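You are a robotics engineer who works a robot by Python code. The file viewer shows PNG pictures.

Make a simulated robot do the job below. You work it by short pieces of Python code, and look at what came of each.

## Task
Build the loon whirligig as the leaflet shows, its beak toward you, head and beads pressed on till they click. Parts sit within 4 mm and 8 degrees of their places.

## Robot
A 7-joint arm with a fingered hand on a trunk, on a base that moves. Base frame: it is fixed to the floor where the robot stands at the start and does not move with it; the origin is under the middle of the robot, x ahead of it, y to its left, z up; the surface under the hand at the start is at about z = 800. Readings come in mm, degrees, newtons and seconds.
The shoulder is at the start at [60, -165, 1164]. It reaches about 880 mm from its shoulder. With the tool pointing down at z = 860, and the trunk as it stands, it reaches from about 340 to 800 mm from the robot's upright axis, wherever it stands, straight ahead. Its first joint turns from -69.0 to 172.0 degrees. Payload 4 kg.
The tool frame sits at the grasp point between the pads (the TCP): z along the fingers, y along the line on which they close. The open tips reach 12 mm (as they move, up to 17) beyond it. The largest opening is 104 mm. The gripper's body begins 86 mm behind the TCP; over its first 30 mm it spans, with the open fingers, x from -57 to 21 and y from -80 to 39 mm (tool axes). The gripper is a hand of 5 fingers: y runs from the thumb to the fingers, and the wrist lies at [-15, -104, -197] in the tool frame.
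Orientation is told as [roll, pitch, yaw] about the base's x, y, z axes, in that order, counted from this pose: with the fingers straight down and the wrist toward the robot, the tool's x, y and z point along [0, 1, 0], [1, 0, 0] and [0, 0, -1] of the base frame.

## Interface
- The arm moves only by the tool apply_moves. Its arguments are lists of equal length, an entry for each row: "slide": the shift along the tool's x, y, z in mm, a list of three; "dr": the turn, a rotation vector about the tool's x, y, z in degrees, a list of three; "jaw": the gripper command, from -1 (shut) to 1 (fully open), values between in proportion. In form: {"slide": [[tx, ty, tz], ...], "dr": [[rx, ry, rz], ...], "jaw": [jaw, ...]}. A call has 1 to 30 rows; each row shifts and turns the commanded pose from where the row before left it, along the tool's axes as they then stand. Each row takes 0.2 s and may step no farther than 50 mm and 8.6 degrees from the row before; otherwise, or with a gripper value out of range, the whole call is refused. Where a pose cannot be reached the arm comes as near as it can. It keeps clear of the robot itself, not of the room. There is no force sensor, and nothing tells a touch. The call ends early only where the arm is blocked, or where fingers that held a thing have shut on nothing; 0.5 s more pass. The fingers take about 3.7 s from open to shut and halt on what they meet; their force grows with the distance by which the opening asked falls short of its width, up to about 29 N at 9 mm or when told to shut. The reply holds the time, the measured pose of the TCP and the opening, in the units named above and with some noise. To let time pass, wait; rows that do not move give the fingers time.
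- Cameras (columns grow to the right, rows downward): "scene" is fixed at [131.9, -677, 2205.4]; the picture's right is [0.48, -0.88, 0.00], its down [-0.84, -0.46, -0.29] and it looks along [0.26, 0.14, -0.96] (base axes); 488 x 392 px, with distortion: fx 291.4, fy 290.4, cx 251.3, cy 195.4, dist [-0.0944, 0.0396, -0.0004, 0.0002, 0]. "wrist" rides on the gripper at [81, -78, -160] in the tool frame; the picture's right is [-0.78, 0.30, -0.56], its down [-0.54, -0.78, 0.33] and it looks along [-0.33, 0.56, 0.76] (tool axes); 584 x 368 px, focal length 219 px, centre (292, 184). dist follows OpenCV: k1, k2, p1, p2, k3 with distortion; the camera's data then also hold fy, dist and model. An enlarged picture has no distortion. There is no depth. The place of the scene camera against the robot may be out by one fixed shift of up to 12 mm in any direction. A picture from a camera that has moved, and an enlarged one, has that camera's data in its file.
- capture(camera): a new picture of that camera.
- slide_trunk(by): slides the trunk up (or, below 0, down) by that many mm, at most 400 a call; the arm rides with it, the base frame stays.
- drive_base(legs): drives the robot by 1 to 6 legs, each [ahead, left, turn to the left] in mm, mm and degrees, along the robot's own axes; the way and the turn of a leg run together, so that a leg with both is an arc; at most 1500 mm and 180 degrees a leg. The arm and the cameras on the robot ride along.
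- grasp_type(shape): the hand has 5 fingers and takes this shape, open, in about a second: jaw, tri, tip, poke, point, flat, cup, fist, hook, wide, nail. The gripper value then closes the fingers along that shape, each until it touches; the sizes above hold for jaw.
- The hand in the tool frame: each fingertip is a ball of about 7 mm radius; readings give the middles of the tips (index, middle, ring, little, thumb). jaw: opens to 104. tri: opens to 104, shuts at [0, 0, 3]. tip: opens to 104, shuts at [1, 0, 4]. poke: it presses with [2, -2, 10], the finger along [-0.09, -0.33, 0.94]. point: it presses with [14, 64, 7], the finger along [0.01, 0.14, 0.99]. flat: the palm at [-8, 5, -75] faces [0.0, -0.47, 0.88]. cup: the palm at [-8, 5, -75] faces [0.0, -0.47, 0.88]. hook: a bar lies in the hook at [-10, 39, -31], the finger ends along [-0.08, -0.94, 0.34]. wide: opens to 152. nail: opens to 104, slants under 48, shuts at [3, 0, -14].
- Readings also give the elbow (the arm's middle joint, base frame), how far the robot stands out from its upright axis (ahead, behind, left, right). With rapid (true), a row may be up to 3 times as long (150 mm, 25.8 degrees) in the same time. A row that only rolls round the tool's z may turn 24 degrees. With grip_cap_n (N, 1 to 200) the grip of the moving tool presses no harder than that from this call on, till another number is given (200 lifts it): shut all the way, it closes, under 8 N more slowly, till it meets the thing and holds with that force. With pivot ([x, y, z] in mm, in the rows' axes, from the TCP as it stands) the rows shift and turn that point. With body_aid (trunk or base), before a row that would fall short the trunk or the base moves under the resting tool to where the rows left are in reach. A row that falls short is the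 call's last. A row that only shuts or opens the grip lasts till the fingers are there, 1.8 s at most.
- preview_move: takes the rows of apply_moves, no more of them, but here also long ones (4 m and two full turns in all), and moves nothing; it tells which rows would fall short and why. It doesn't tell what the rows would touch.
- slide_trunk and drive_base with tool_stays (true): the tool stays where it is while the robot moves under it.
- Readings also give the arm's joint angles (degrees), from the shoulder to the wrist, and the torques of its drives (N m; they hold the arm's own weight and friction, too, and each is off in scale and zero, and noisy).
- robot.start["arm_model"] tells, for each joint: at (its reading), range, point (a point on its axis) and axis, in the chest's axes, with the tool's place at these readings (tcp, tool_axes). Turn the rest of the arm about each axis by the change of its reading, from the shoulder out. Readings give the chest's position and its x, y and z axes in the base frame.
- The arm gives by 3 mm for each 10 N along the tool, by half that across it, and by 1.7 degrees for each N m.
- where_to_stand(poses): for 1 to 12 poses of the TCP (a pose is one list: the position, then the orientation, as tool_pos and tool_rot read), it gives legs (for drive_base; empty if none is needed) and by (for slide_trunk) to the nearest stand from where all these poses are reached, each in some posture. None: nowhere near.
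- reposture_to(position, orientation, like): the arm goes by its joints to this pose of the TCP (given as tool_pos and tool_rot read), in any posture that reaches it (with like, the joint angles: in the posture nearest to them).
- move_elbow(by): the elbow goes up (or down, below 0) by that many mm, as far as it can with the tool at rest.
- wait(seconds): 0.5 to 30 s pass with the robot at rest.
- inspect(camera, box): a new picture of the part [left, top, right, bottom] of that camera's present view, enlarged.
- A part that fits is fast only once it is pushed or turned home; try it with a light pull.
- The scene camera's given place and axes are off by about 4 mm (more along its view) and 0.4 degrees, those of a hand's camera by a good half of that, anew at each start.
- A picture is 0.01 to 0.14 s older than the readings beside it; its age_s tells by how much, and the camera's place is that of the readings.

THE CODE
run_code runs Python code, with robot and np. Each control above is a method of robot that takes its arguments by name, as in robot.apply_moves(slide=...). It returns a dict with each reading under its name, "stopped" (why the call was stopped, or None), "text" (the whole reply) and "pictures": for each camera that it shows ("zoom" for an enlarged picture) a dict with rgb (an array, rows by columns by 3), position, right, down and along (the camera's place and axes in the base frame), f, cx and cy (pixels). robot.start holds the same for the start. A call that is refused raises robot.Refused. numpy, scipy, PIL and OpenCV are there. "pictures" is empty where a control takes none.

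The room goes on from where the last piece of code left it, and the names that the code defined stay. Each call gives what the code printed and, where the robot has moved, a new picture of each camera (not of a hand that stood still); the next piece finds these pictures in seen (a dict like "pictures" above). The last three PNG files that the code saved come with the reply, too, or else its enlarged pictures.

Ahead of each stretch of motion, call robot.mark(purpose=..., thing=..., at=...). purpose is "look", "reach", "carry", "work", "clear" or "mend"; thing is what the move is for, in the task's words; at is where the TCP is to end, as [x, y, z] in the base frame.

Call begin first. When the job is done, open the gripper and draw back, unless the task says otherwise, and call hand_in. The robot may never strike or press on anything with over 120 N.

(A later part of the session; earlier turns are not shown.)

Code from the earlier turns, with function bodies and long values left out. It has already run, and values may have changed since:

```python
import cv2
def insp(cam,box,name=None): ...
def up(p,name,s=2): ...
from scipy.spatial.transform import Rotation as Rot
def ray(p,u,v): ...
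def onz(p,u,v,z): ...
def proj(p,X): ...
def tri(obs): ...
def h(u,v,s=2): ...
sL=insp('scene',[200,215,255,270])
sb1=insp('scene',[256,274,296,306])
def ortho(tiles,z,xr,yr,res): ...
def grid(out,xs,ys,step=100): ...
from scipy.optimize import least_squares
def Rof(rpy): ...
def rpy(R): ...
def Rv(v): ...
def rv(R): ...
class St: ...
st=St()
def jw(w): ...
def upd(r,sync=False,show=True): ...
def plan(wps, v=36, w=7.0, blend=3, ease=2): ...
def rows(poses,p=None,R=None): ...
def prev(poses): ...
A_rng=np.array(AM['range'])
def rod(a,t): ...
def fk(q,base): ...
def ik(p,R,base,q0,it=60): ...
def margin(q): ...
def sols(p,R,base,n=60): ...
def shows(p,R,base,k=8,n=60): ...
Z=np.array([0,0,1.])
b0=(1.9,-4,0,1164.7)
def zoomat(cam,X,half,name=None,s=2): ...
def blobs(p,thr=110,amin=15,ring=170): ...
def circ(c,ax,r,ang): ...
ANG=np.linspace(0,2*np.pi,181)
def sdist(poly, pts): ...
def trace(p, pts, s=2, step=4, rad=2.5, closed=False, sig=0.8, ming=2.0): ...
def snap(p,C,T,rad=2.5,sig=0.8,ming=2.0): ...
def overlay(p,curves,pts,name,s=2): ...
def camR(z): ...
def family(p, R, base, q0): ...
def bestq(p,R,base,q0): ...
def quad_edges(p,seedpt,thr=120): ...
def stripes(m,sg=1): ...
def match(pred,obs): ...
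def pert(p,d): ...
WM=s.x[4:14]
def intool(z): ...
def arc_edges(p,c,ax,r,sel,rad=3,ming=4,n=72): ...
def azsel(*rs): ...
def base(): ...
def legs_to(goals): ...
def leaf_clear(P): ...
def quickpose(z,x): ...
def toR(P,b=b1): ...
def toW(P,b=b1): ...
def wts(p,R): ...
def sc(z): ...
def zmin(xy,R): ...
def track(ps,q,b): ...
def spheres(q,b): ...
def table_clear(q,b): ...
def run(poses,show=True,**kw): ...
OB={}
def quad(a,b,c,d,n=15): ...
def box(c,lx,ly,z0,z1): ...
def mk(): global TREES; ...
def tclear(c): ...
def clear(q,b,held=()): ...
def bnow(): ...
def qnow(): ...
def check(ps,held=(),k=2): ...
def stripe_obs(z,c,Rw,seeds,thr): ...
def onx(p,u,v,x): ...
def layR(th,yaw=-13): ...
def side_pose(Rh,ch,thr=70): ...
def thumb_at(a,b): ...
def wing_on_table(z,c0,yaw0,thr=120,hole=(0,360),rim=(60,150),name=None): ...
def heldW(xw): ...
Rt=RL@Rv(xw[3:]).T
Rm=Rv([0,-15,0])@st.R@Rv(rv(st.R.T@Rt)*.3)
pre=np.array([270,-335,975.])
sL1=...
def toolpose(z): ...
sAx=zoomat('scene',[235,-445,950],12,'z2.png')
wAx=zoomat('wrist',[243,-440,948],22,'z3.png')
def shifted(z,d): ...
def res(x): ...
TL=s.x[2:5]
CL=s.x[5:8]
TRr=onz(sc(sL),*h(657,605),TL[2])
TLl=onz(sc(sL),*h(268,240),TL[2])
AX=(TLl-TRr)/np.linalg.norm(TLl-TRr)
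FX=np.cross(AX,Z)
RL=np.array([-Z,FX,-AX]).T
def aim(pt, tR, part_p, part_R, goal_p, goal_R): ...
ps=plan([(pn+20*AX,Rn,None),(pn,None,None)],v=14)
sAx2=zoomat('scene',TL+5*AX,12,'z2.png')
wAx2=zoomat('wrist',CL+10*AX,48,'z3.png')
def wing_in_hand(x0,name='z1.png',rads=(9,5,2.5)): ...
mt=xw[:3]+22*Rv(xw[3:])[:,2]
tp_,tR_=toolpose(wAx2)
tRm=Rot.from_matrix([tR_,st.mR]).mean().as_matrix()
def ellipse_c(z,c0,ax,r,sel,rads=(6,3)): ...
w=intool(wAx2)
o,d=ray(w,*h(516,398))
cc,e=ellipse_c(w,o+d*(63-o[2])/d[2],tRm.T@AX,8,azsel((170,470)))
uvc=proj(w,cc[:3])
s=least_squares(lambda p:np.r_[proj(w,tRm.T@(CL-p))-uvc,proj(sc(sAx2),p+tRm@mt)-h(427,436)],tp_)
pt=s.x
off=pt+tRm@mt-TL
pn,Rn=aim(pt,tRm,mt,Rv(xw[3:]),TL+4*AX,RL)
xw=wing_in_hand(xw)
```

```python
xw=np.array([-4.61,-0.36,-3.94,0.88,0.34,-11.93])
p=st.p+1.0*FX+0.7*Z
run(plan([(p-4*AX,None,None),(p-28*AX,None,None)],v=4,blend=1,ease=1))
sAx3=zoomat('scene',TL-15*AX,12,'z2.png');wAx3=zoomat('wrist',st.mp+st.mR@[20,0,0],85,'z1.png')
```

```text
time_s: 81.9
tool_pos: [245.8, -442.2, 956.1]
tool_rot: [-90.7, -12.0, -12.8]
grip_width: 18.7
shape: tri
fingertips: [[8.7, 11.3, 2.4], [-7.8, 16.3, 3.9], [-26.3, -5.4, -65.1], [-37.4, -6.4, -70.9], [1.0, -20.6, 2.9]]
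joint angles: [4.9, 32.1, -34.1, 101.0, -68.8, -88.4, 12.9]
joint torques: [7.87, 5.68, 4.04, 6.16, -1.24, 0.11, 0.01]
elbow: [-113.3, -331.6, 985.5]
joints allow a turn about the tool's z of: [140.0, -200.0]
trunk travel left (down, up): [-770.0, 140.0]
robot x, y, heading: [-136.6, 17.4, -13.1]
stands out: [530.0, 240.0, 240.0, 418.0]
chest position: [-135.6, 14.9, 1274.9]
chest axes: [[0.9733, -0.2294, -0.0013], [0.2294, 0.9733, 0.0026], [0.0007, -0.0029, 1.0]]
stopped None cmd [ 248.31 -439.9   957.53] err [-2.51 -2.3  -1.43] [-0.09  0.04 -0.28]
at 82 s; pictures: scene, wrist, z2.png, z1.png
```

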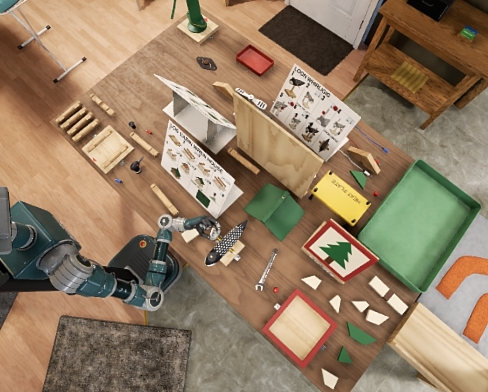

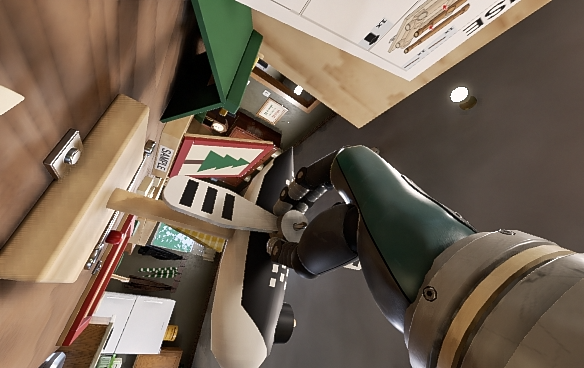

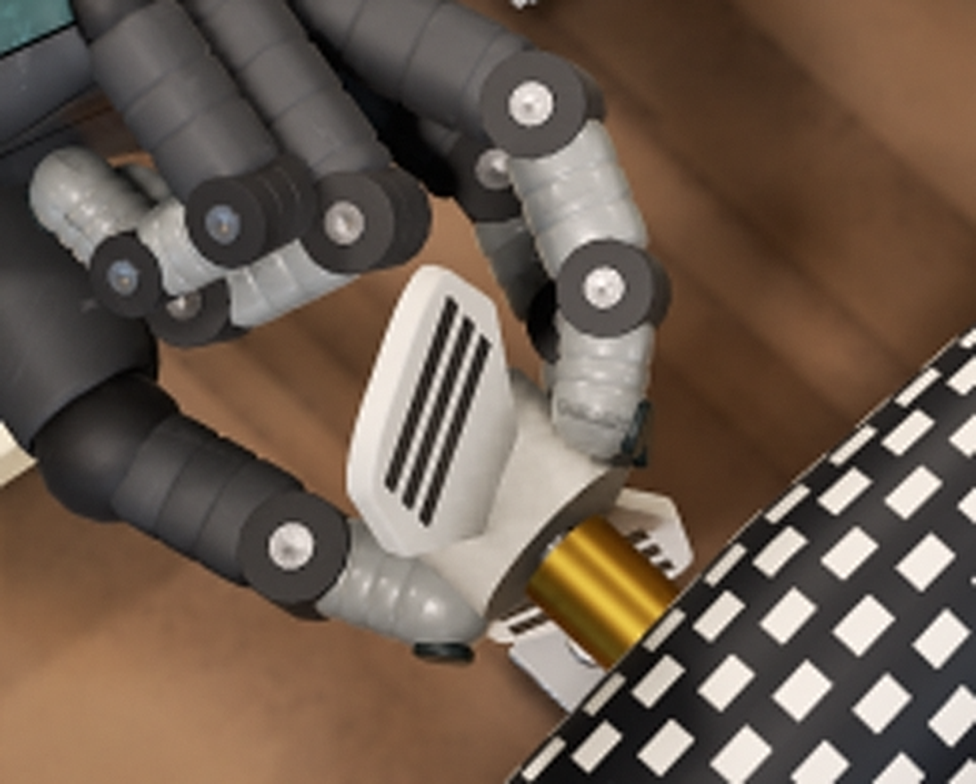

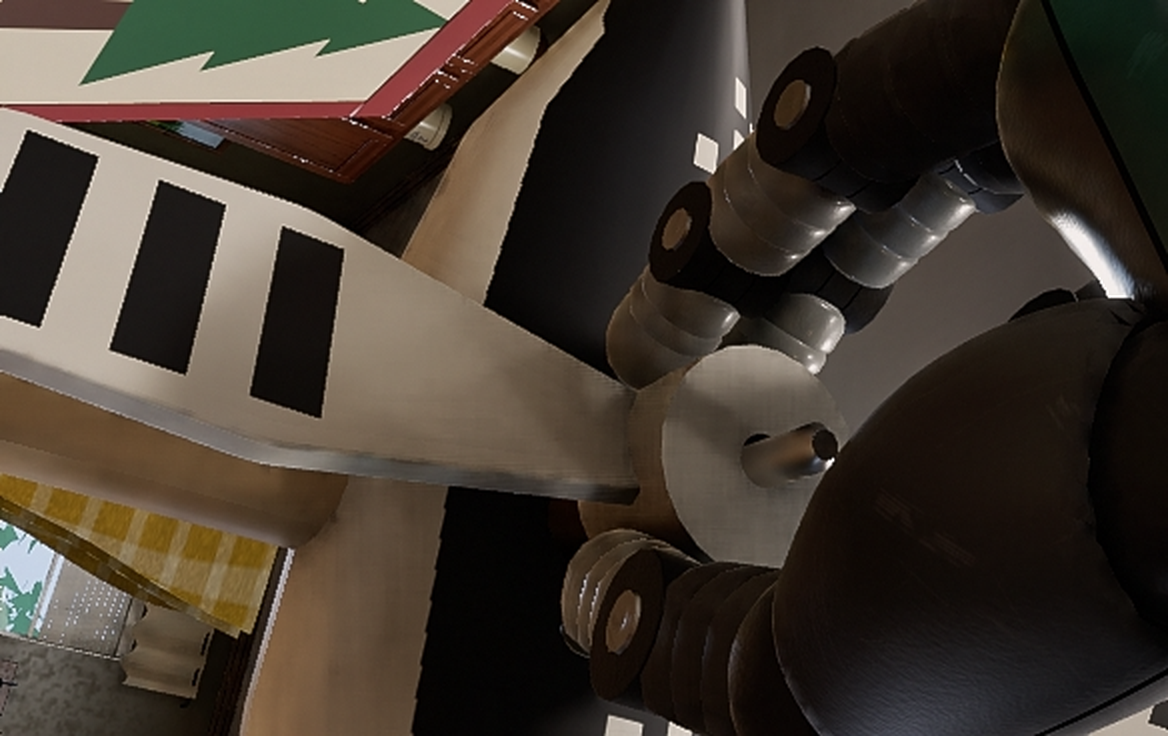

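```python
xw=wing_in_hand([-4.61,-0.36,-4.2,0.88,0.0,-12.5],None)
print('spin',rv(RL.T@st.mR@Rv(xw[3:])))
p=st.p-2.5*AX-0.5*FX
run(plan([(p,None,None)],v=2,blend=1,ease=0),show=False);print(st.mp,st.r['joint torques'])
sAx3=zoomat('scene',TL-15*AX,12,'z3.png')
robot.mark(purpose='clear',thing='left wing',at=[float(v) for v in p+55*AX])
ps=[(p,st.R,jw(30)),(p,st.R,jw(46))]
run(ps,show=False);print(st.r['grip_width'])
run(plan([(p+55*AX,None,None)],v=14))
sAx4=zoomat('scene',TL-15*AX,12,'z2.png');wAx4=zoomat('wrist',TL-15*AX-30*Z,85,'z1.png')
```

```text
wing in hand [ -4.9   -1.11  -4.59   0.14  -0.37 -10.87] rms 0.77 119 mouth [-5.04 -1.15 17.41]
spin [-0.52 -1.03  1.13]
[ 244.3 -444.9  955.7] [7.47, 5.65, 4.46, 5.73, -1.23, -0.31, -0.03]
45.3
time_s: 86.2
tool_pos: [257.0, -390.6, 954.8]
tool_rot: [-90.6, -12.0, -12.7]
grip_width: 45.1
shape: tri
fingertips: [[9.2, 29.8, 3.8], [-6.8, 30.4, 3.5], [-25.1, -6.8, -55.8], [-35.9, -7.8, -62.2], [0.4, -31.1, 3.4]]
joint angles: [6.7, 25.7, -37.6, 100.3, -73.5, -91.4, 9.5]
joint torques: [8.37, 3.14, 3.01, 5.88, -1.23, -0.06, 0.05]
elbow: [-97.5, -301.6, 968.0]
joints allow a turn about the tool's z of: [120.0, -200.0]
trunk travel left (down, up): [-770.0, 140.0]
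robot x, y, heading: [-136.7, 17.5, -13.1]
stands out: [539.0, 240.0, 240.0, 381.0]
chest position: [-135.3, 15.3, 1274.9]
chest axes: [[0.9733, -0.2294, -0.0015], [0.2294, 0.9733, 0.0023], [0.0009, -0.0025, 1.0]]
stopped None cmd [ 260.2  -388.77  957.53] err [-3.2  -1.83 -2.73] [ 0.01  0.02 -0.16]
at 86 s; pictures: scene, wrist, z3.png, z2.png, z1.png
```

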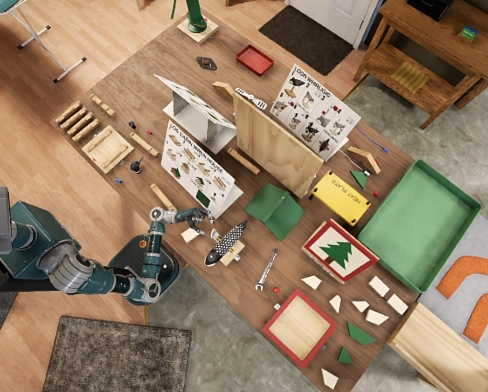

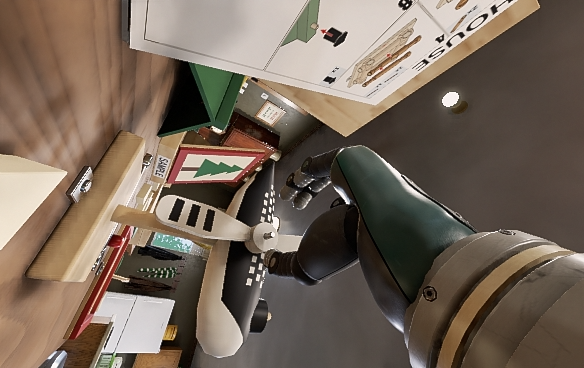

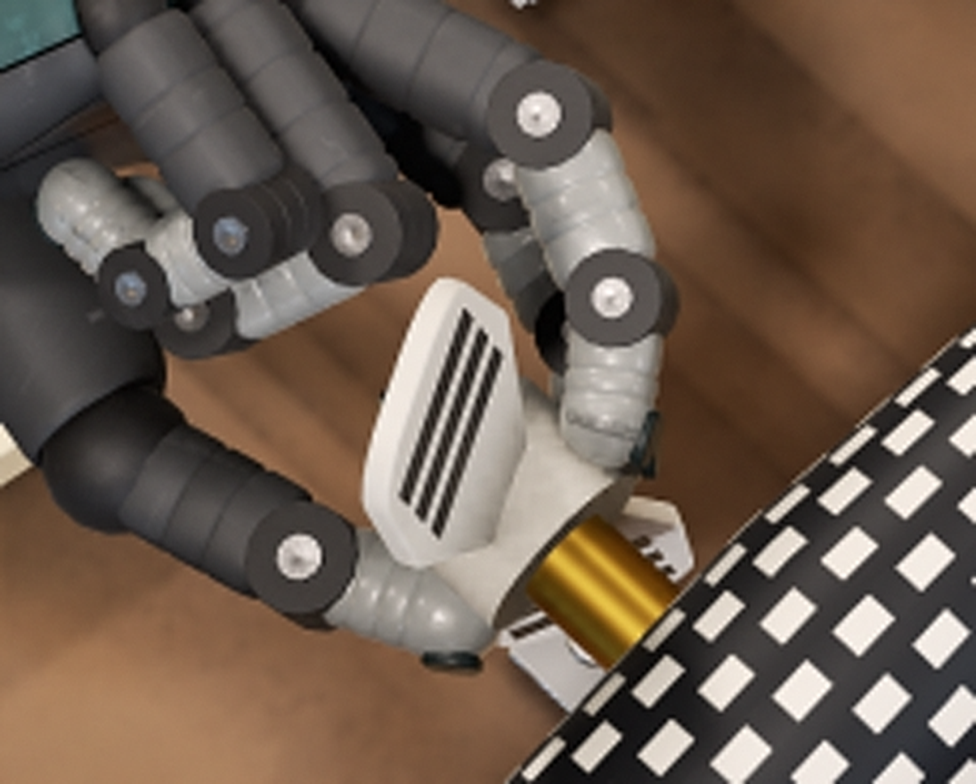

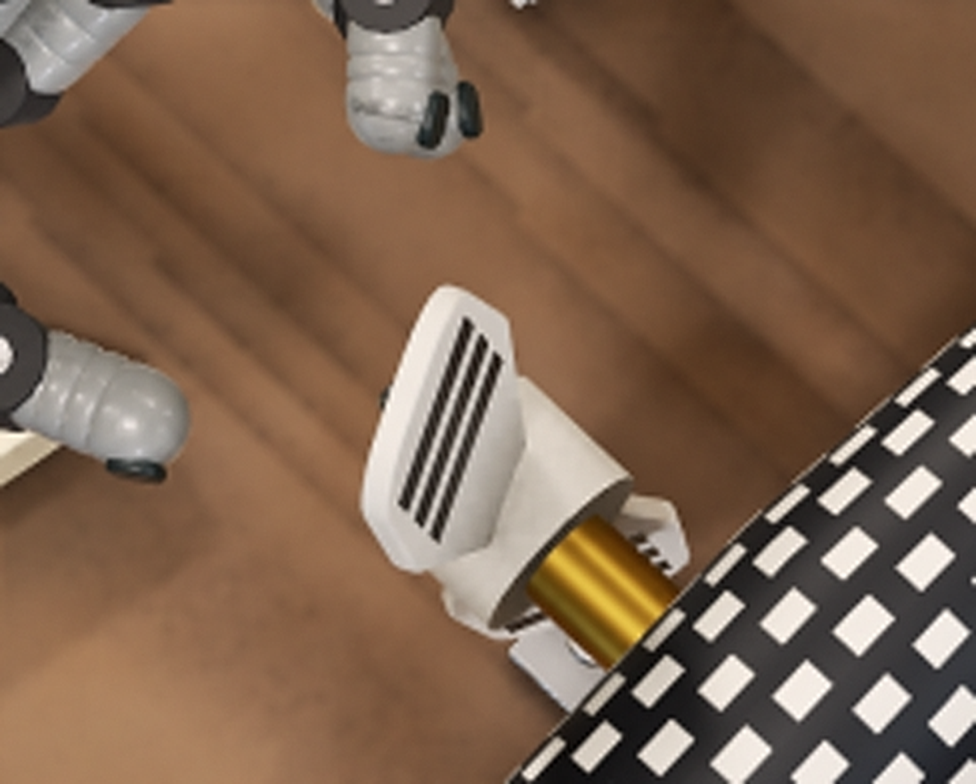

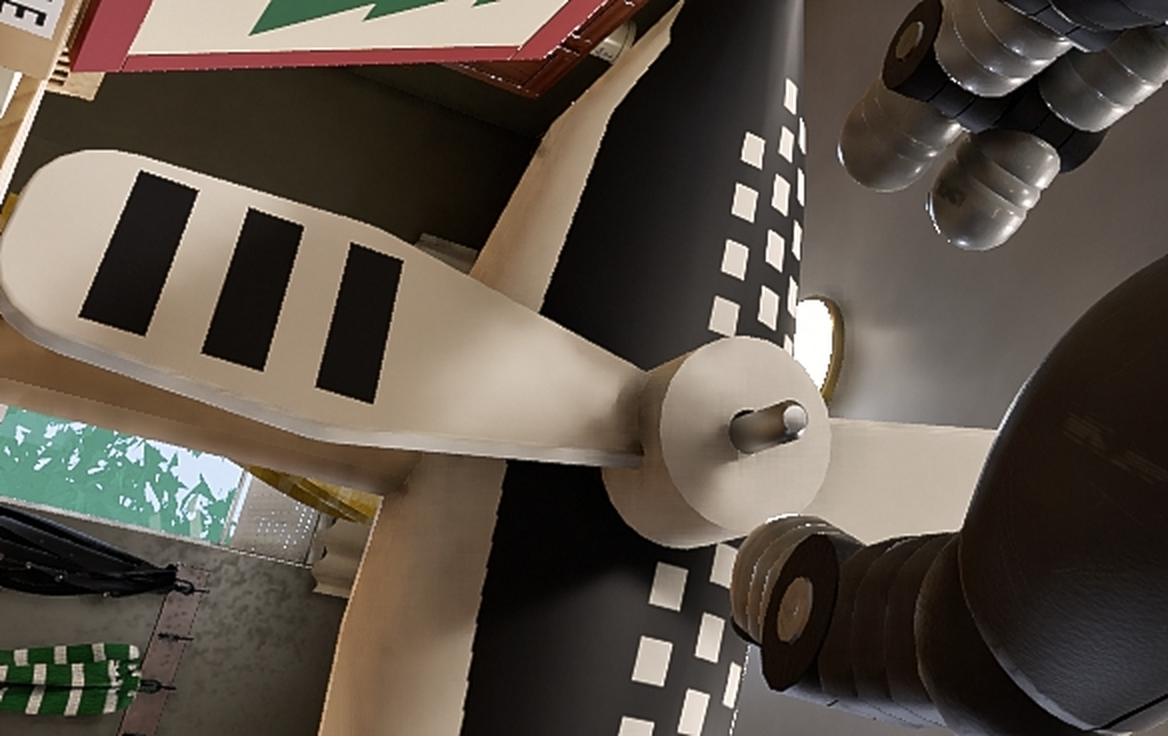

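```python
LC=(TLl+TRr)/2
OB['loon']=OB['loon']+[0,0,5];OB['axle']=np.array([LC+AX*k for k in range(-82,83,4)])
OB['wingL']=np.array([CL+AX*(11+a)+FX*b+Z*k for k in range(-108,109,8) for a in (-8,8) for b in (-17,0,17)]);mk()
mid=A_rng.mean(1);half=(A_rng[:,1]-A_rng[:,0])/2
def track(ps,q,b,gain=0.0):
    out=[]
    for p_,R_,j_ in ps:
        q,e=ik(p_,R_,b,q)
        if gain and e<.5:
            t,Q,pts,axs=fk(q,b);J=np.vstack([np.cross(axs,t-pts).T,300*axs.T]);n=np.linalg.svd(J)[2][-1]
            g=-(((q-mid)/half)**3/half*100)@n
            q2,e2=ik(p_,R_,b,np.clip(q+n*np.clip(gain*g,-6,6),A_rng[:,0],A_rng[:,1]))
            if e2<.5:q=q2
        out.append((q,e))
    return out
sv=(st.p.copy(),st.R.copy(),st.j)
for gain in (0,5,12):
    st.p=np.array([627.5,148.4,814.5]);st.R=Rof([0,0,-20.3])
    a=track(plan([([620,165,930],None,None),([420,110,1010],Rof([0,0,-5]),None)],v=32),[74.1,-5.3,-93.6,61.0,39.2,-81.6,94.2],b0,gain)[-1][0]-[101.1,10.0,-90.9,118.4,65.8,-100.2,111.1]
    st.p=np.array([500,120,1160.]);st.R=Rof([0,0,-19])
    b=track(plan([([606,143,1000],Rof([0,0,-20.3]),None),([626,146,875],None,None)]),[121.5,5.4,-91.3,90.9,85.0,-99.5,100.9],b0,gain)[-1][0]-[81.4,-3.5,-94.1,66.5,46.1,-85.4,94.8]
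    st.p=np.array([231.4,38.3,812.9]);st.R=Rof([0,0,-5.9])
    c=track(plan([(st.p+Z*35,None,None),([245,-70,965],Rm,None),(pre,Rt,None)],v=26,w=6),[18.0,14.6,-72.4,111.9,-11.9,-88.2,66.3],bnow(),gain)[-1][0]-[9.1,20.3,-40.8,104.0,-73.7,-95.2,1.3]
    print(gain,np.round(a),np.round(b),np.round(c))
st.p,st.R,st.j=sv
B1=onz(sc(sb1),*h(487,386),819);print(B1,np.linalg.norm(onz(sc(sb1),*h(422,386),812)-onz(sc(sb1),*h(550,386),812)))
def check(ps,held=(),k=2,B=None,q0=None,gain=5):
    B=bnow() if B is None else B;T=track(ps,qnow() if q0 is None else q0,B,gain)
    for i,(q,e) in enumerate(T):
        if i%k==0 or i==len(T)-1: print(i,np.round(ps[i][0]),np.round(q),round(e,1),'elbow',np.round(fk(q,B)[2][3]),clear(q,B,held))
    return T[-1][0]
B=(-230,-130,-13.2,1275)
q_,e=ik(st.p,st.R,B,qnow())
ps=plan([([150,-335,950],Rof([-55,-15,-25]),None),([50,-430,905],Rof([-20,-10,-35]),None),([55,-600,885],Rof([0,0,-40]),None),(B1+[0,0,56],Rof([0,0,-40]),None)])
check(ps,B=B,q0=q_);
```

```text
0 [-14.  -1.  11.   0. -10. -12.  -7.] [ 11.  -3. -18.  -1.  17.  11.   6.] [ 16.  10. -22.  -1.  16. -17.   8.]
5 [-11.  -0.   8.   0.  -7.  -9.  -5.] [  9.  -2. -15.  -1.  14.   9.   5.] [ 10.   8. -15.  -1.  10. -12.   5.]
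12 [-6.  0.  5.  0. -4. -5. -3.] [  7.  -2. -11.  -1.  11.   7.   4.] [ 3.  2. -4. -1.  3. -3.  1.]
[ 171.29 -787.69  819.  ] 24.730066413245893
0 [ 253. -385.  957.] [ 20.   2. -46.  80. -81. -97.   8.] 0.0 elbow [ -83. -329.  961.] hand:log 8 | arm:log 82
2 [ 216. -367.  955.] [  14.    1.  -44.   91.  -79. -100.    9.] 0.0 elbow [-112. -316.  950.] hand:log 43 | arm:table 122
4 [ 173. -348.  951.] [   7.   -1.  -42.  103.  -77. -102.   12.] 0.0 elbow [-150. -299.  940.] hand:axle 78 | arm:table 157
6 [ 131. -356.  941.] [  -1.    1.  -38.  117.  -71. -101.   16.] 0.0 elbow [-198. -300.  935.] hand:wingL 84 | arm:table 192
8 [  90. -392.  923.] [-10.   7. -29. 130. -57. -96.  22.] 0.0 elbow [-259. -322.  939.] hand:loon 53 | arm:loon 213
10 [  59. -437.  907.] [-19.  13. -14. 138. -36. -89.  28.] 0.0 elbow [-314. -353.  956.] hand:loon 23 | arm:loon 179
12 [  52. -500.  897.] [-22.  20.   4. 136. -11. -82.  29.] 0.0 elbow [-333. -393.  972.] hand:loon 30 | arm:loon 142
14 [  56. -571.  889.] [-20.  26.  19. 127.  12. -77.  26.] 0.0 elbow [-329. -433.  986.] hand:loon 65 | arm:loon 129
16 [  78. -636.  883.] [-14.  32.  23. 114.  23. -74.  22.] 0.0 elbow [-301. -472.  996.] hand:loon 50 | arm:loon 133
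18 [ 115. -697.  880.] [ -4.  37.  20.  99.  27. -70.  17.] 0.0 elbow [-258. -507. 1009.] hand:loon 64 | arm:loon 142
20 [ 153. -757.  877.] [  8.  41.  14.  82.  30. -65.  11.] 0.0 elbow [-207. -534. 1028.] hand:table 63 | arm:axle 162
22 [ 171. -788.  875.] [ 16.  42.  11.  72.  32. -62.   7.] 0.0 elbow [-177. -546. 1041.] hand:table 61 | arm:axle 168
at 86 s; pictures: none, as the robot has not moved
```

```python
def summ(ps,B,q0,held=(),gain=22):
    T=track(ps,q0,B,gain);import re
    cl=[clear(q,B,held) for q,e in T];out=[]
    for j in range(len(cl[0].split(' | '))):
        out.append(min([c.split(' | ')[j] for c in cl[2:-1] or cl],key=lambda s:float(s.split()[-1])))
    print(len(ps),'rows; margin',round(min(margin(q) for q,e in T)),'err',round(max(e for q,e in T),1),out,'end',np.round(T[-1][0]))
    return T[-1][0]
for B in ((-230,-130,-13.2,1275),(-250,-100,-22,1275),(-220,-60,-25,1275),bnow()):
    q_,e=ik(st.p,st.R,B,qnow());print(B,np.round(q_))
    Rb=Rof([0,0,-50])
    front=[([130,-335,940],Rof([-55,-15,-25]),None),([25,-430,880],Rof([-20,-10,-40]),None),([25,-610,870],Rb,None),(B1+[0,0,56],Rb,None)]
    top=[([290,-350,1130],Rof([-60,-35,-20]),None),([290,-520,1150],Rof([-25,-45,-30]),None),([220,-740,1080],Rof([0,-25,-50]),None),(B1+[0,0,56],Rb,None)]
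    summ(plan(front),B,q_);summ(plan(top),B,q_)
```

```text
(-230, -130, -13.2, 1275) [ 21.   2. -46.  77. -81. -97.   8.]
24 rows; margin 7 err 0.0 ['hand:log 43', 'arm:table 119'] end [ 16.  43.   7.  73.  25. -63.  23.]
25 rows; margin 18 err 0.0 ['hand:wingL 50', 'arm:loon 94'] end [ 18.  34.  18.  73.  17. -67.  13.]
(-250, -100, -22, 1275) [ 26.  -3. -49.  68. -80. -91.  11.]
24 rows; margin 14 err 0.0 ['hand:log 43', 'arm:table 122'] end [ 36.  34.  -4.  56.  21. -59.  15.]
25 rows; margin 15 err 0.0 ['hand:wingL 50', 'arm:loon 107'] end [ 36.  33.  -2.  56.  19. -60.  13.]
(-220, -60, -25, 1275) [ 24.   1. -50.  75. -79. -88.  10.]
24 rows; margin 13 err 0.0 ['hand:log 43', 'arm:table 121'] end [ 42.  35.  -7.  47.  25. -55.   8.]
25 rows; margin 19 err 0.0 ['hand:wingL 50', 'arm:loon 110'] end [ 41.  34.  -4.  47.  23. -56.   7.]
(-135.3, 15.3, -13.262173523917467, 1274.9) [  7.  25. -38. 100. -73. -91.   9.]
24 rows; margin 5 err 0.0 ['hand:log 43', 'arm:table 122'] end [ 25.  55.   6.  41.  47. -49.  -6.]
25 rows; margin 14 err 0.0 ['hand:wingL 50', 'arm:loon 106'] end [ 27.  49.  19.  41.  36. -53. -11.]
at 86 s; pictures: none, as the robot has not moved
```

```python
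Rb=Rof([0,0,-68])
top=[([292,-345,1135],Rof([-60,-35,-20]),None),([290,-520,1160],Rof([-25,-45,-35]),None),([215,-730,1080],Rof([0,-25,-60]),None),(B1+[0,0,50],Rb,jw(44))]
ps=plan(top);check(ps,gain=22,k=3);r=prev(ps+[(B1-[0,0,8],Rb,st.j)])
if 'every row' in r['text']:
    robot.mark(purpose='reach',thing='left bead',at=[float(B1[0]),float(B1[1]),813])
    run(ps);print(clear(qnow(),bnow()))
    wb1=zoomat('wrist',B1-[0,0,10],48,'z1.png')
```

```text
0 [ 262. -386.  969.] [  6.  24. -35. 102. -74. -90.   9.] 0.0 elbow [ -95. -292.  964.] hand:log 15 | arm:log 86
3 [ 278. -364. 1059.] [  9.  17. -27. 117. -71. -86.   4.] 0.0 elbow [ -70. -258.  954.] hand:wingL 61 | arm:table 151
6 [ 291. -378. 1135.] [ 15.  12. -17. 127. -60. -83.   3.] 0.0 elbow [ -29. -241.  957.] hand:wingL 78 | arm:table 140
9 [ 290. -479. 1153.] [ 15.  19.   4. 128. -33. -74.  10.] 0.0 elbow [ -43. -288.  970.] hand:wingL 60 | arm:wingL 131
12 [ 269. -578. 1138.] [ 15.  26.  20. 119. -12. -69.  13.] 0.0 elbow [ -58. -327.  987.] hand:wingL 85 | arm:wingL 102
15 [ 235. -674. 1101.] [ 16.  32.  31. 104.   1. -68.  13.] 0.0 elbow [ -65. -363. 1010.] hand:wingL 95 | arm:loon 91
18 [ 207. -741. 1038.] [ 19.  37.  34.  86.   8. -67.  12.] 0.0 elbow [ -66. -387. 1031.] hand:wingL 129 | arm:loon 91
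21 [ 185. -769.  937.] [ 22.  39.  33.  66.  10. -62.  12.] 0.0 elbow [ -59. -398. 1044.] hand:axle 104 | arm:loon 77
24 [ 171. -788.  869.] [ 29.  42.  29.  45.  10. -56.  10.] 0.0 elbow [ -37. -416. 1071.] hand:table 55 | arm:loon 71
26 every row is in reach
fingertips at the last pose, as now bent (base frame): [[188.0, -813.0, 804.0], [172.0, -819.0, 804.0], [142.0, -792.0, 864.0], [132.0, -795.0, 870.0], [157.0, -760.0, 805.0]]
time_s: 91.6
tool_pos: [169.8, -790.5, 864.8]
tool_rot: [0.2, 0.2, -68.0]
grip_width: 43.7
shape: tri
fingertips: [[9.4, 28.4, 4.2], [-8.3, 29.0, 4.1], [-25.1, -6.8, -55.8], [-35.9, -7.8, -62.2], [0.6, -29.8, 2.9]]
joint angles: [27.2, 43.6, 26.0, 46.5, 13.6, -56.4, 11.9]
joint torques: [9.88, 14.44, 1.9, 6.83, -0.14, 0.82, 0.02]
elbow: [-50.0, -421.8, 1067.2]
joints allow a turn about the tool's z of: [50.0, -40.0]
trunk travel left (down, up): [-770.0, 140.0]
robot x, y, heading: [-136.7, 17.5, -13.1]
stands out: [528.0, 240.0, 240.0, 780.0]
chest position: [-134.8, 12.3, 1274.9]
chest axes: [[0.9733, -0.2294, -0.0019], [0.2294, 0.9733, 0.0045], [0.0009, -0.0048, 1.0]]
stopped None cmd [ 171.29 -787.69  869.  ] err [-1.49 -2.81 -4.2 ] [ 0.26 -0.11 -0.  ]
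hand:table 58 | arm:loon 79
at 92 s; pictures: scene, wrist, z1.png
```

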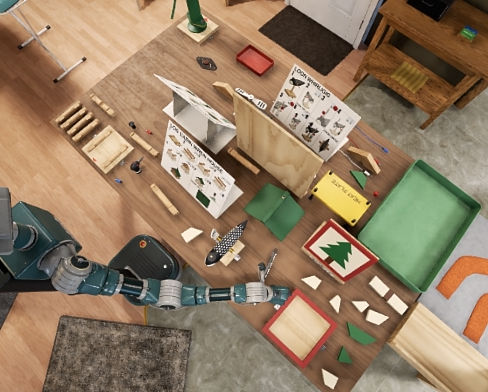

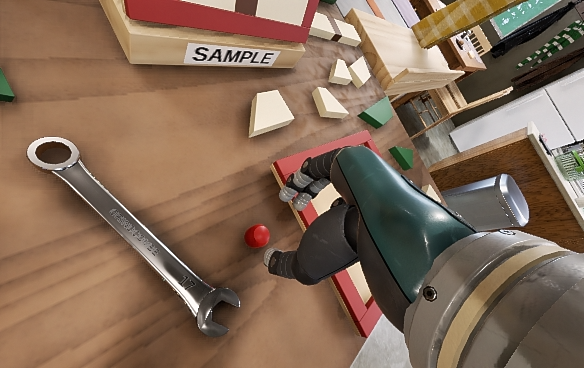

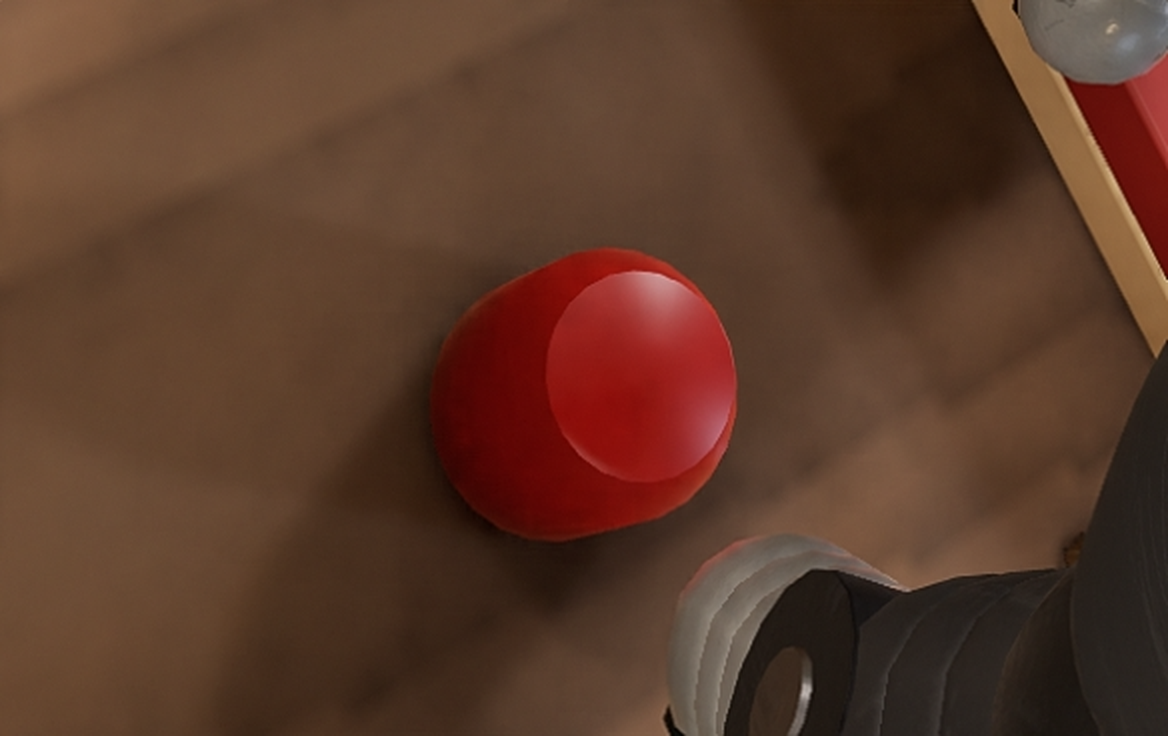

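```python
def hull(P):
    k=cv2.convexHull(P.astype(np.float32),returnPoints=False)[:,0];return P[np.r_[k,k[0]]]
A2=np.linspace(0,2*np.pi,73)
def bead_curves(c,ax,m):
    # c: mouth centre, ax: from the closed end toward the mouth
    r,hc,rt,ht=m
    return [circ(c,ax,r,A2),circ(c-ax*hc,ax,r,A2),circ(c-ax*ht,ax,rt,A2)]
eS=trace(wb1,[(610,248),(668,263),(715,310),(736,380),(730,440),(695,495),(640,523),(560,541),(495,526),(448,478),(431,410),(443,345),(485,297),(545,266)],closed=True,rad=3)
eTp=trace(wb1,[(690,290),(640,271),(588,287),(554,330),(548,385),(570,440),(610,473),(660,481),(705,457)],rad=3)
def res(x):
    C=bead_curves(np.r_[x[:2],795.3],-Z,x[2:])
    return np.r_[sdist(hull(proj(wb1,np.vstack(C))),eS),sdist(proj(wb1,C[2]),eTp)]
s=least_squares(res,[171,-788,12,16,9,22],loss='soft_l1',f_scale=.5);print(s.x,np.std(s.fun))
BM=s.x[2:];cb=np.r_[s.x[:2],795.3]
overlay(wb1,bead_curves(cb,-Z,BM),[eS,eTp],'z1.png')
sb2=zoomat('scene',[825,-1022,810],10,'z2.png')
up(insp('scene',[326,102,346,118]),'z3.png')
```

```text
[ 168.15 -789.26   12.02   13.2     9.03   18.2 ] 0.1824101172081672
at 92 s; pictures: z1.png, z2.png, z3.png
```

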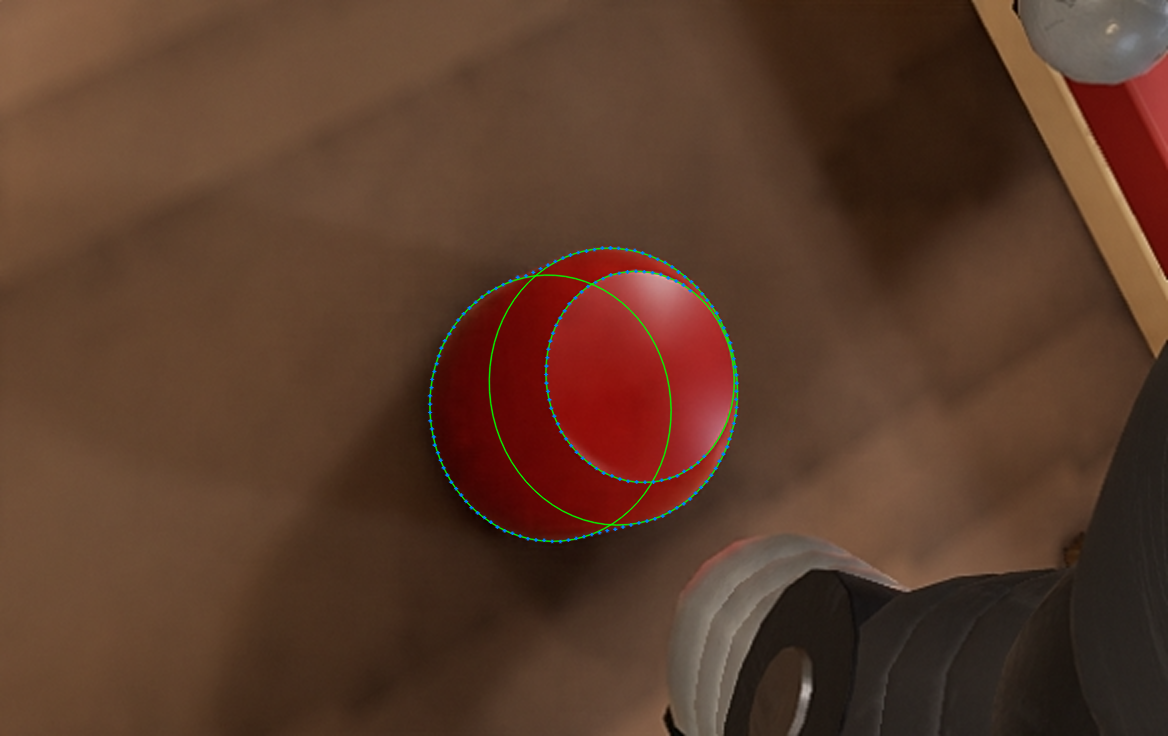

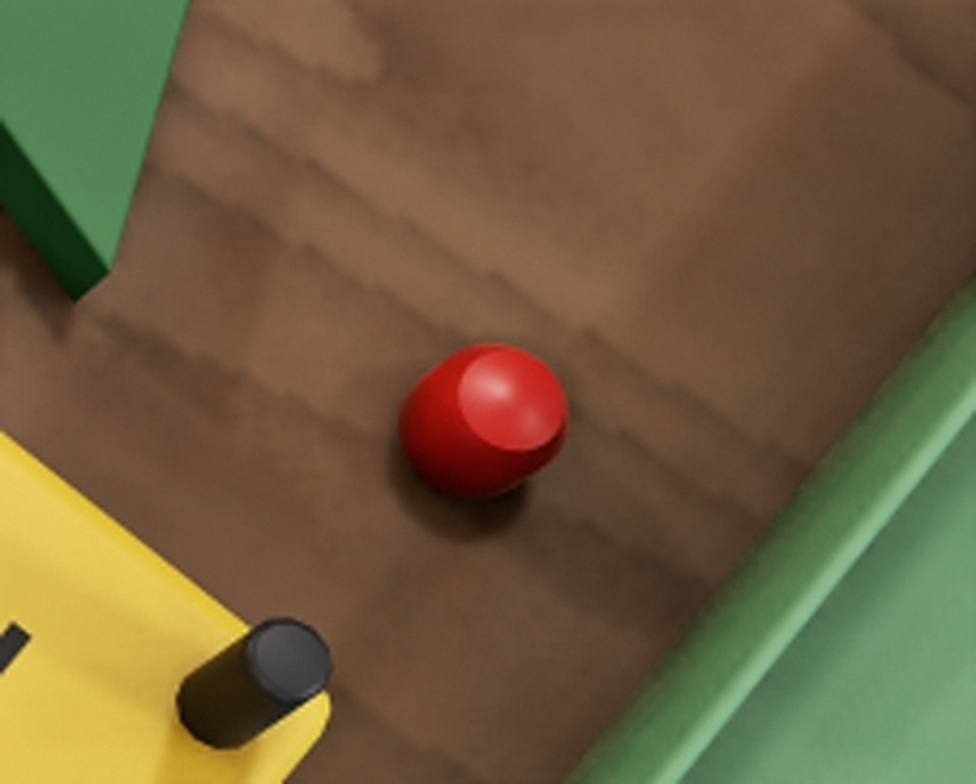

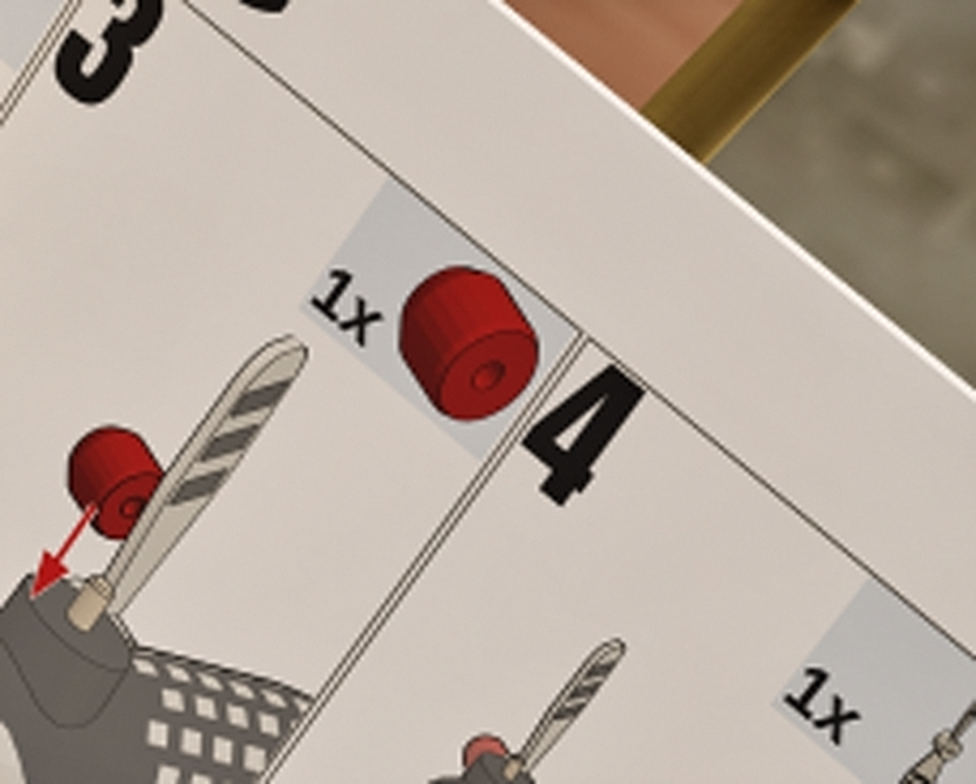

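```python
def est():
    p=robot.capture(camera='wrist')['pictures']['wrist'];a,b=toolpose(p)
    return (a+st.mp)/2,Rot.from_matrix([b,st.mR]).mean().as_matrix()
pe,Re=est();print(pe,st.mp)
goal=np.array([cb[0],cb[1],813.3])+Rb@[2.0,-0.3,0];pg=goal+(st.p-pe)
robot.mark(purpose='reach',thing='left bead',at=[float(v) for v in goal])
run(plan([(pg,None,None)],v=16),show=False);pe,Re=est();print(pe,pe-goal,st.r['stopped'],st.r['joint angles'])
wb2=zoomat('wrist',st.mp+st.mR@[0,0,8],42,'z2.png')
if np.abs(pe-goal).max()<2.0:
    run([(st.p,st.R,-1),(st.p,st.R,-1)],grip_cap_n=6)
    wb3=zoomat('wrist',st.mp+st.mR@[0,0,8],42,'z1.png')
```

```text
[ 169.08 -790.59  865.19] [ 169.8 -790.5  864.8]
[ 168.84 -788.57  815.35] [-1.05 -0.33  2.05] None [28.9, 42.2, 24.8, 37.1, 12.9, -47.4, 11.1]
at 94 s; pictures: scene, wrist, z2.png
```

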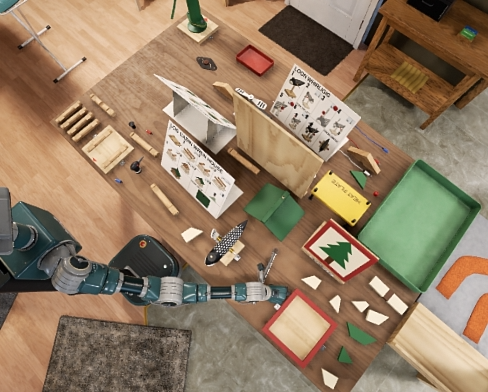

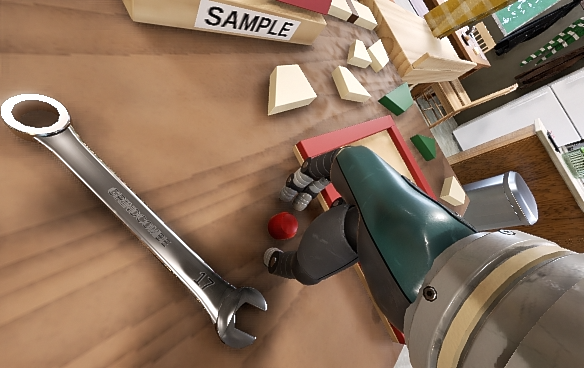

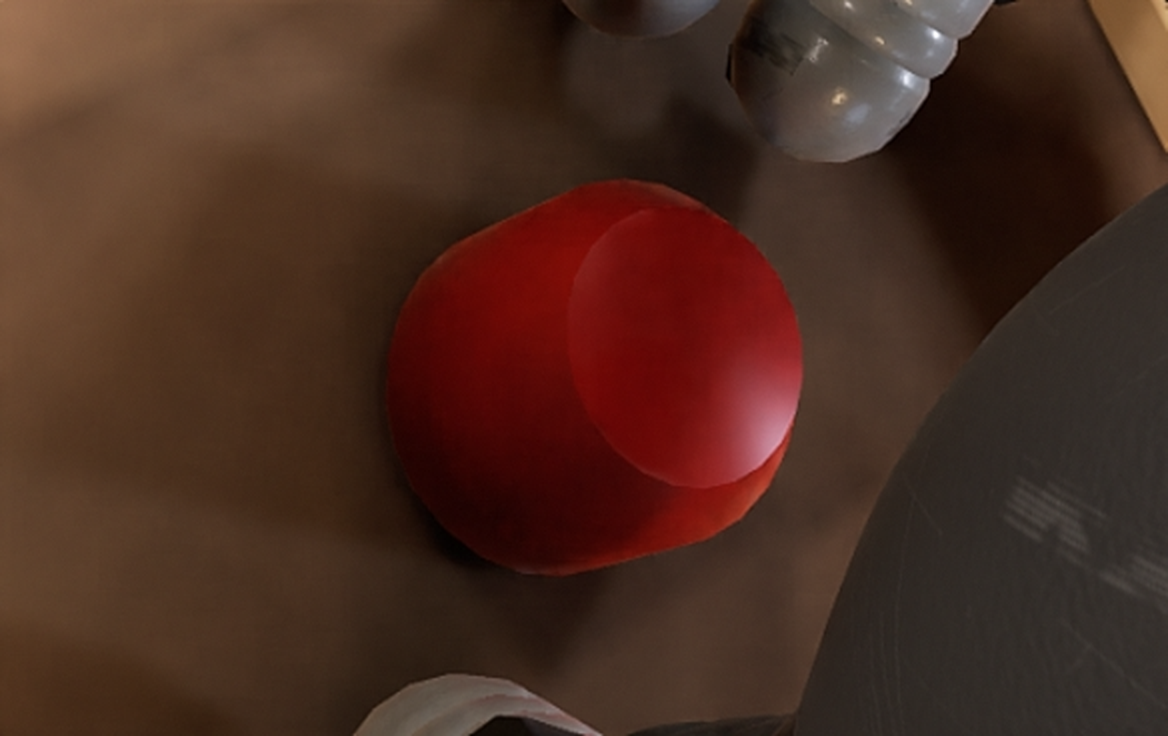

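```python
BM=np.array([11.98,13.05,8.98,18.05])
def axof(x): return Rv([x[3],x[4],0])[:,2]
def bead_fit(z,x0,rads=(12,6,3),free_tilt=True,skip=(),name='z1.png',top=((-180,180),)):
    z=intool(z);x=np.array(x0,float);rgb=z['rgb'].astype(float)
    red=np.clip((rgb[...,0]-rgb[...,1])/(rgb[...,0]+rgb[...,1]+25),0,.6)*400
    zr=dict(z);zr['rgb']=np.dstack([red,rgb[...,0]*.5,rgb[...,1]*.5])
    for rad in rads:
        C=bead_curves(x[:3],axof(x),BM);H=hull(proj(z,np.vstack(C)))
        t=np.r_[0,np.cumsum(np.linalg.norm(np.diff(H,axis=0),axis=1))];tt=np.arange(0,t[-1]-1,5)
        P=np.stack([np.interp(tt,t,H[:,i]) for i in (0,1)],1);T=np.stack([np.interp(tt+.5,t,H[:,i]) for i in (0,1)],1)-P
        d=P-H.mean(0);a=np.degrees(np.arctan2(-d[:,1],d[:,0]));k=np.ones(len(P),bool)
        for lo,hi in skip: k&=~(((a-lo)%360)<=hi-lo)
        eS=snap(zr,P[k],T[k],rad,.7,8);eT_=arc_edges(z,x[:3]-axof(x)*BM[3],axof(x),BM[2],azsel(*top),rad,3)
        def res(y):
            C=bead_curves(y[:3],axof(y),BM)
            return np.r_[sdist(hull(proj(z,np.vstack(C))),eS),sdist(proj(z,C[2]),eT_) if len(eT_) else [],(y[3:]-x0[3:])*(.02 if free_tilt else 30)]
        s=least_squares(res,x,loss='cauchy' if rad<7 else 'soft_l1',f_scale=.6);x=s.x
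    print('bead',x,'sd',.4*np.sqrt(np.diag(np.linalg.inv(s.jac.T@s.jac))),'med',np.median(np.abs(s.fun)).round(2),len(s.fun))
    if name: overlay(z,bead_curves(x[:3],axof(x),BM),[eS,eT_],name)
    return x
xb=bead_fit(wb2,np.r_[Re.T@(cb-pe),0,0],name='z2.png');xb=bead_fit(wb2,np.r_[xb[:3],0,0],free_tilt=False,name=None)
p=st.p+st.R@(xb[:3]-[-2,0.3,17.6]);print(p-st.p)
assert np.linalg.norm(p-st.p)<5
run([(p,st.R,st.j),(p,st.R,jw(38)),(p,st.R,-1),(p,st.R,-1)],grip_cap_n=6)
wb3=zoomat('wrist',st.mp+st.mR@[0,0,8],42)
xb=bead_fit(wb3,[-3,0,17.6,0,0],skip=((225,330),))
```

```text
bead [-0.48  0.64 18.63  0.24 -0.12] sd [0.05 0.04 0.08 0.07 0.08] med 0.28 200
bead [-0.44  0.69 18.6   0.01 -0.  ] sd [0.04 0.04 0.09 0.02 0.01] med 0.33 200
[ 1.59  0.23 -1.  ]
time_s: 96.7
tool_pos: [170.8, -786.6, 814.1]
tool_rot: [0.2, 0.2, -68.1]
grip_width: 13.4
shape: tri
fingertips: [[8.1, 8.5, 3.0], [-8.2, 15.3, 3.5], [-24.4, -6.0, -60.4], [-36.4, -6.5, -67.0], [0.0, -17.2, 3.9]]
joint angles: [29.4, 42.1, 24.5, 36.5, 12.7, -47.0, 11.1]
joint torques: [10.59, 14.55, 1.09, 6.76, -0.02, 0.81, -0.01]
elbow: [-37.4, -414.9, 1068.9]
joints allow a turn about the tool's z of: [40.0, -20.0]
trunk travel left (down, up): [-770.0, 140.0]
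robot x, y, heading: [-136.7, 17.5, -13.1]
stands out: [524.0, 240.0, 240.0, 769.0]
chest position: [-134.8, 12.4, 1274.9]
chest axes: [[0.9733, -0.2294, -0.0019], [0.2294, 0.9733, 0.0044], [0.0009, -0.0047, 1.0]]
stopped None cmd [ 173.69 -785.11  816.11] err [-2.89 -1.49 -2.01] [ 0.26 -0.11 -0.1 ]
bead [ 2.45 -4.52  7.31 -3.04 -0.52] sd [0.27 0.27 0.39 0.42 0.34] med 1.18 38
at 97 s; pictures: scene, wrist, z2.png, z1.png
```

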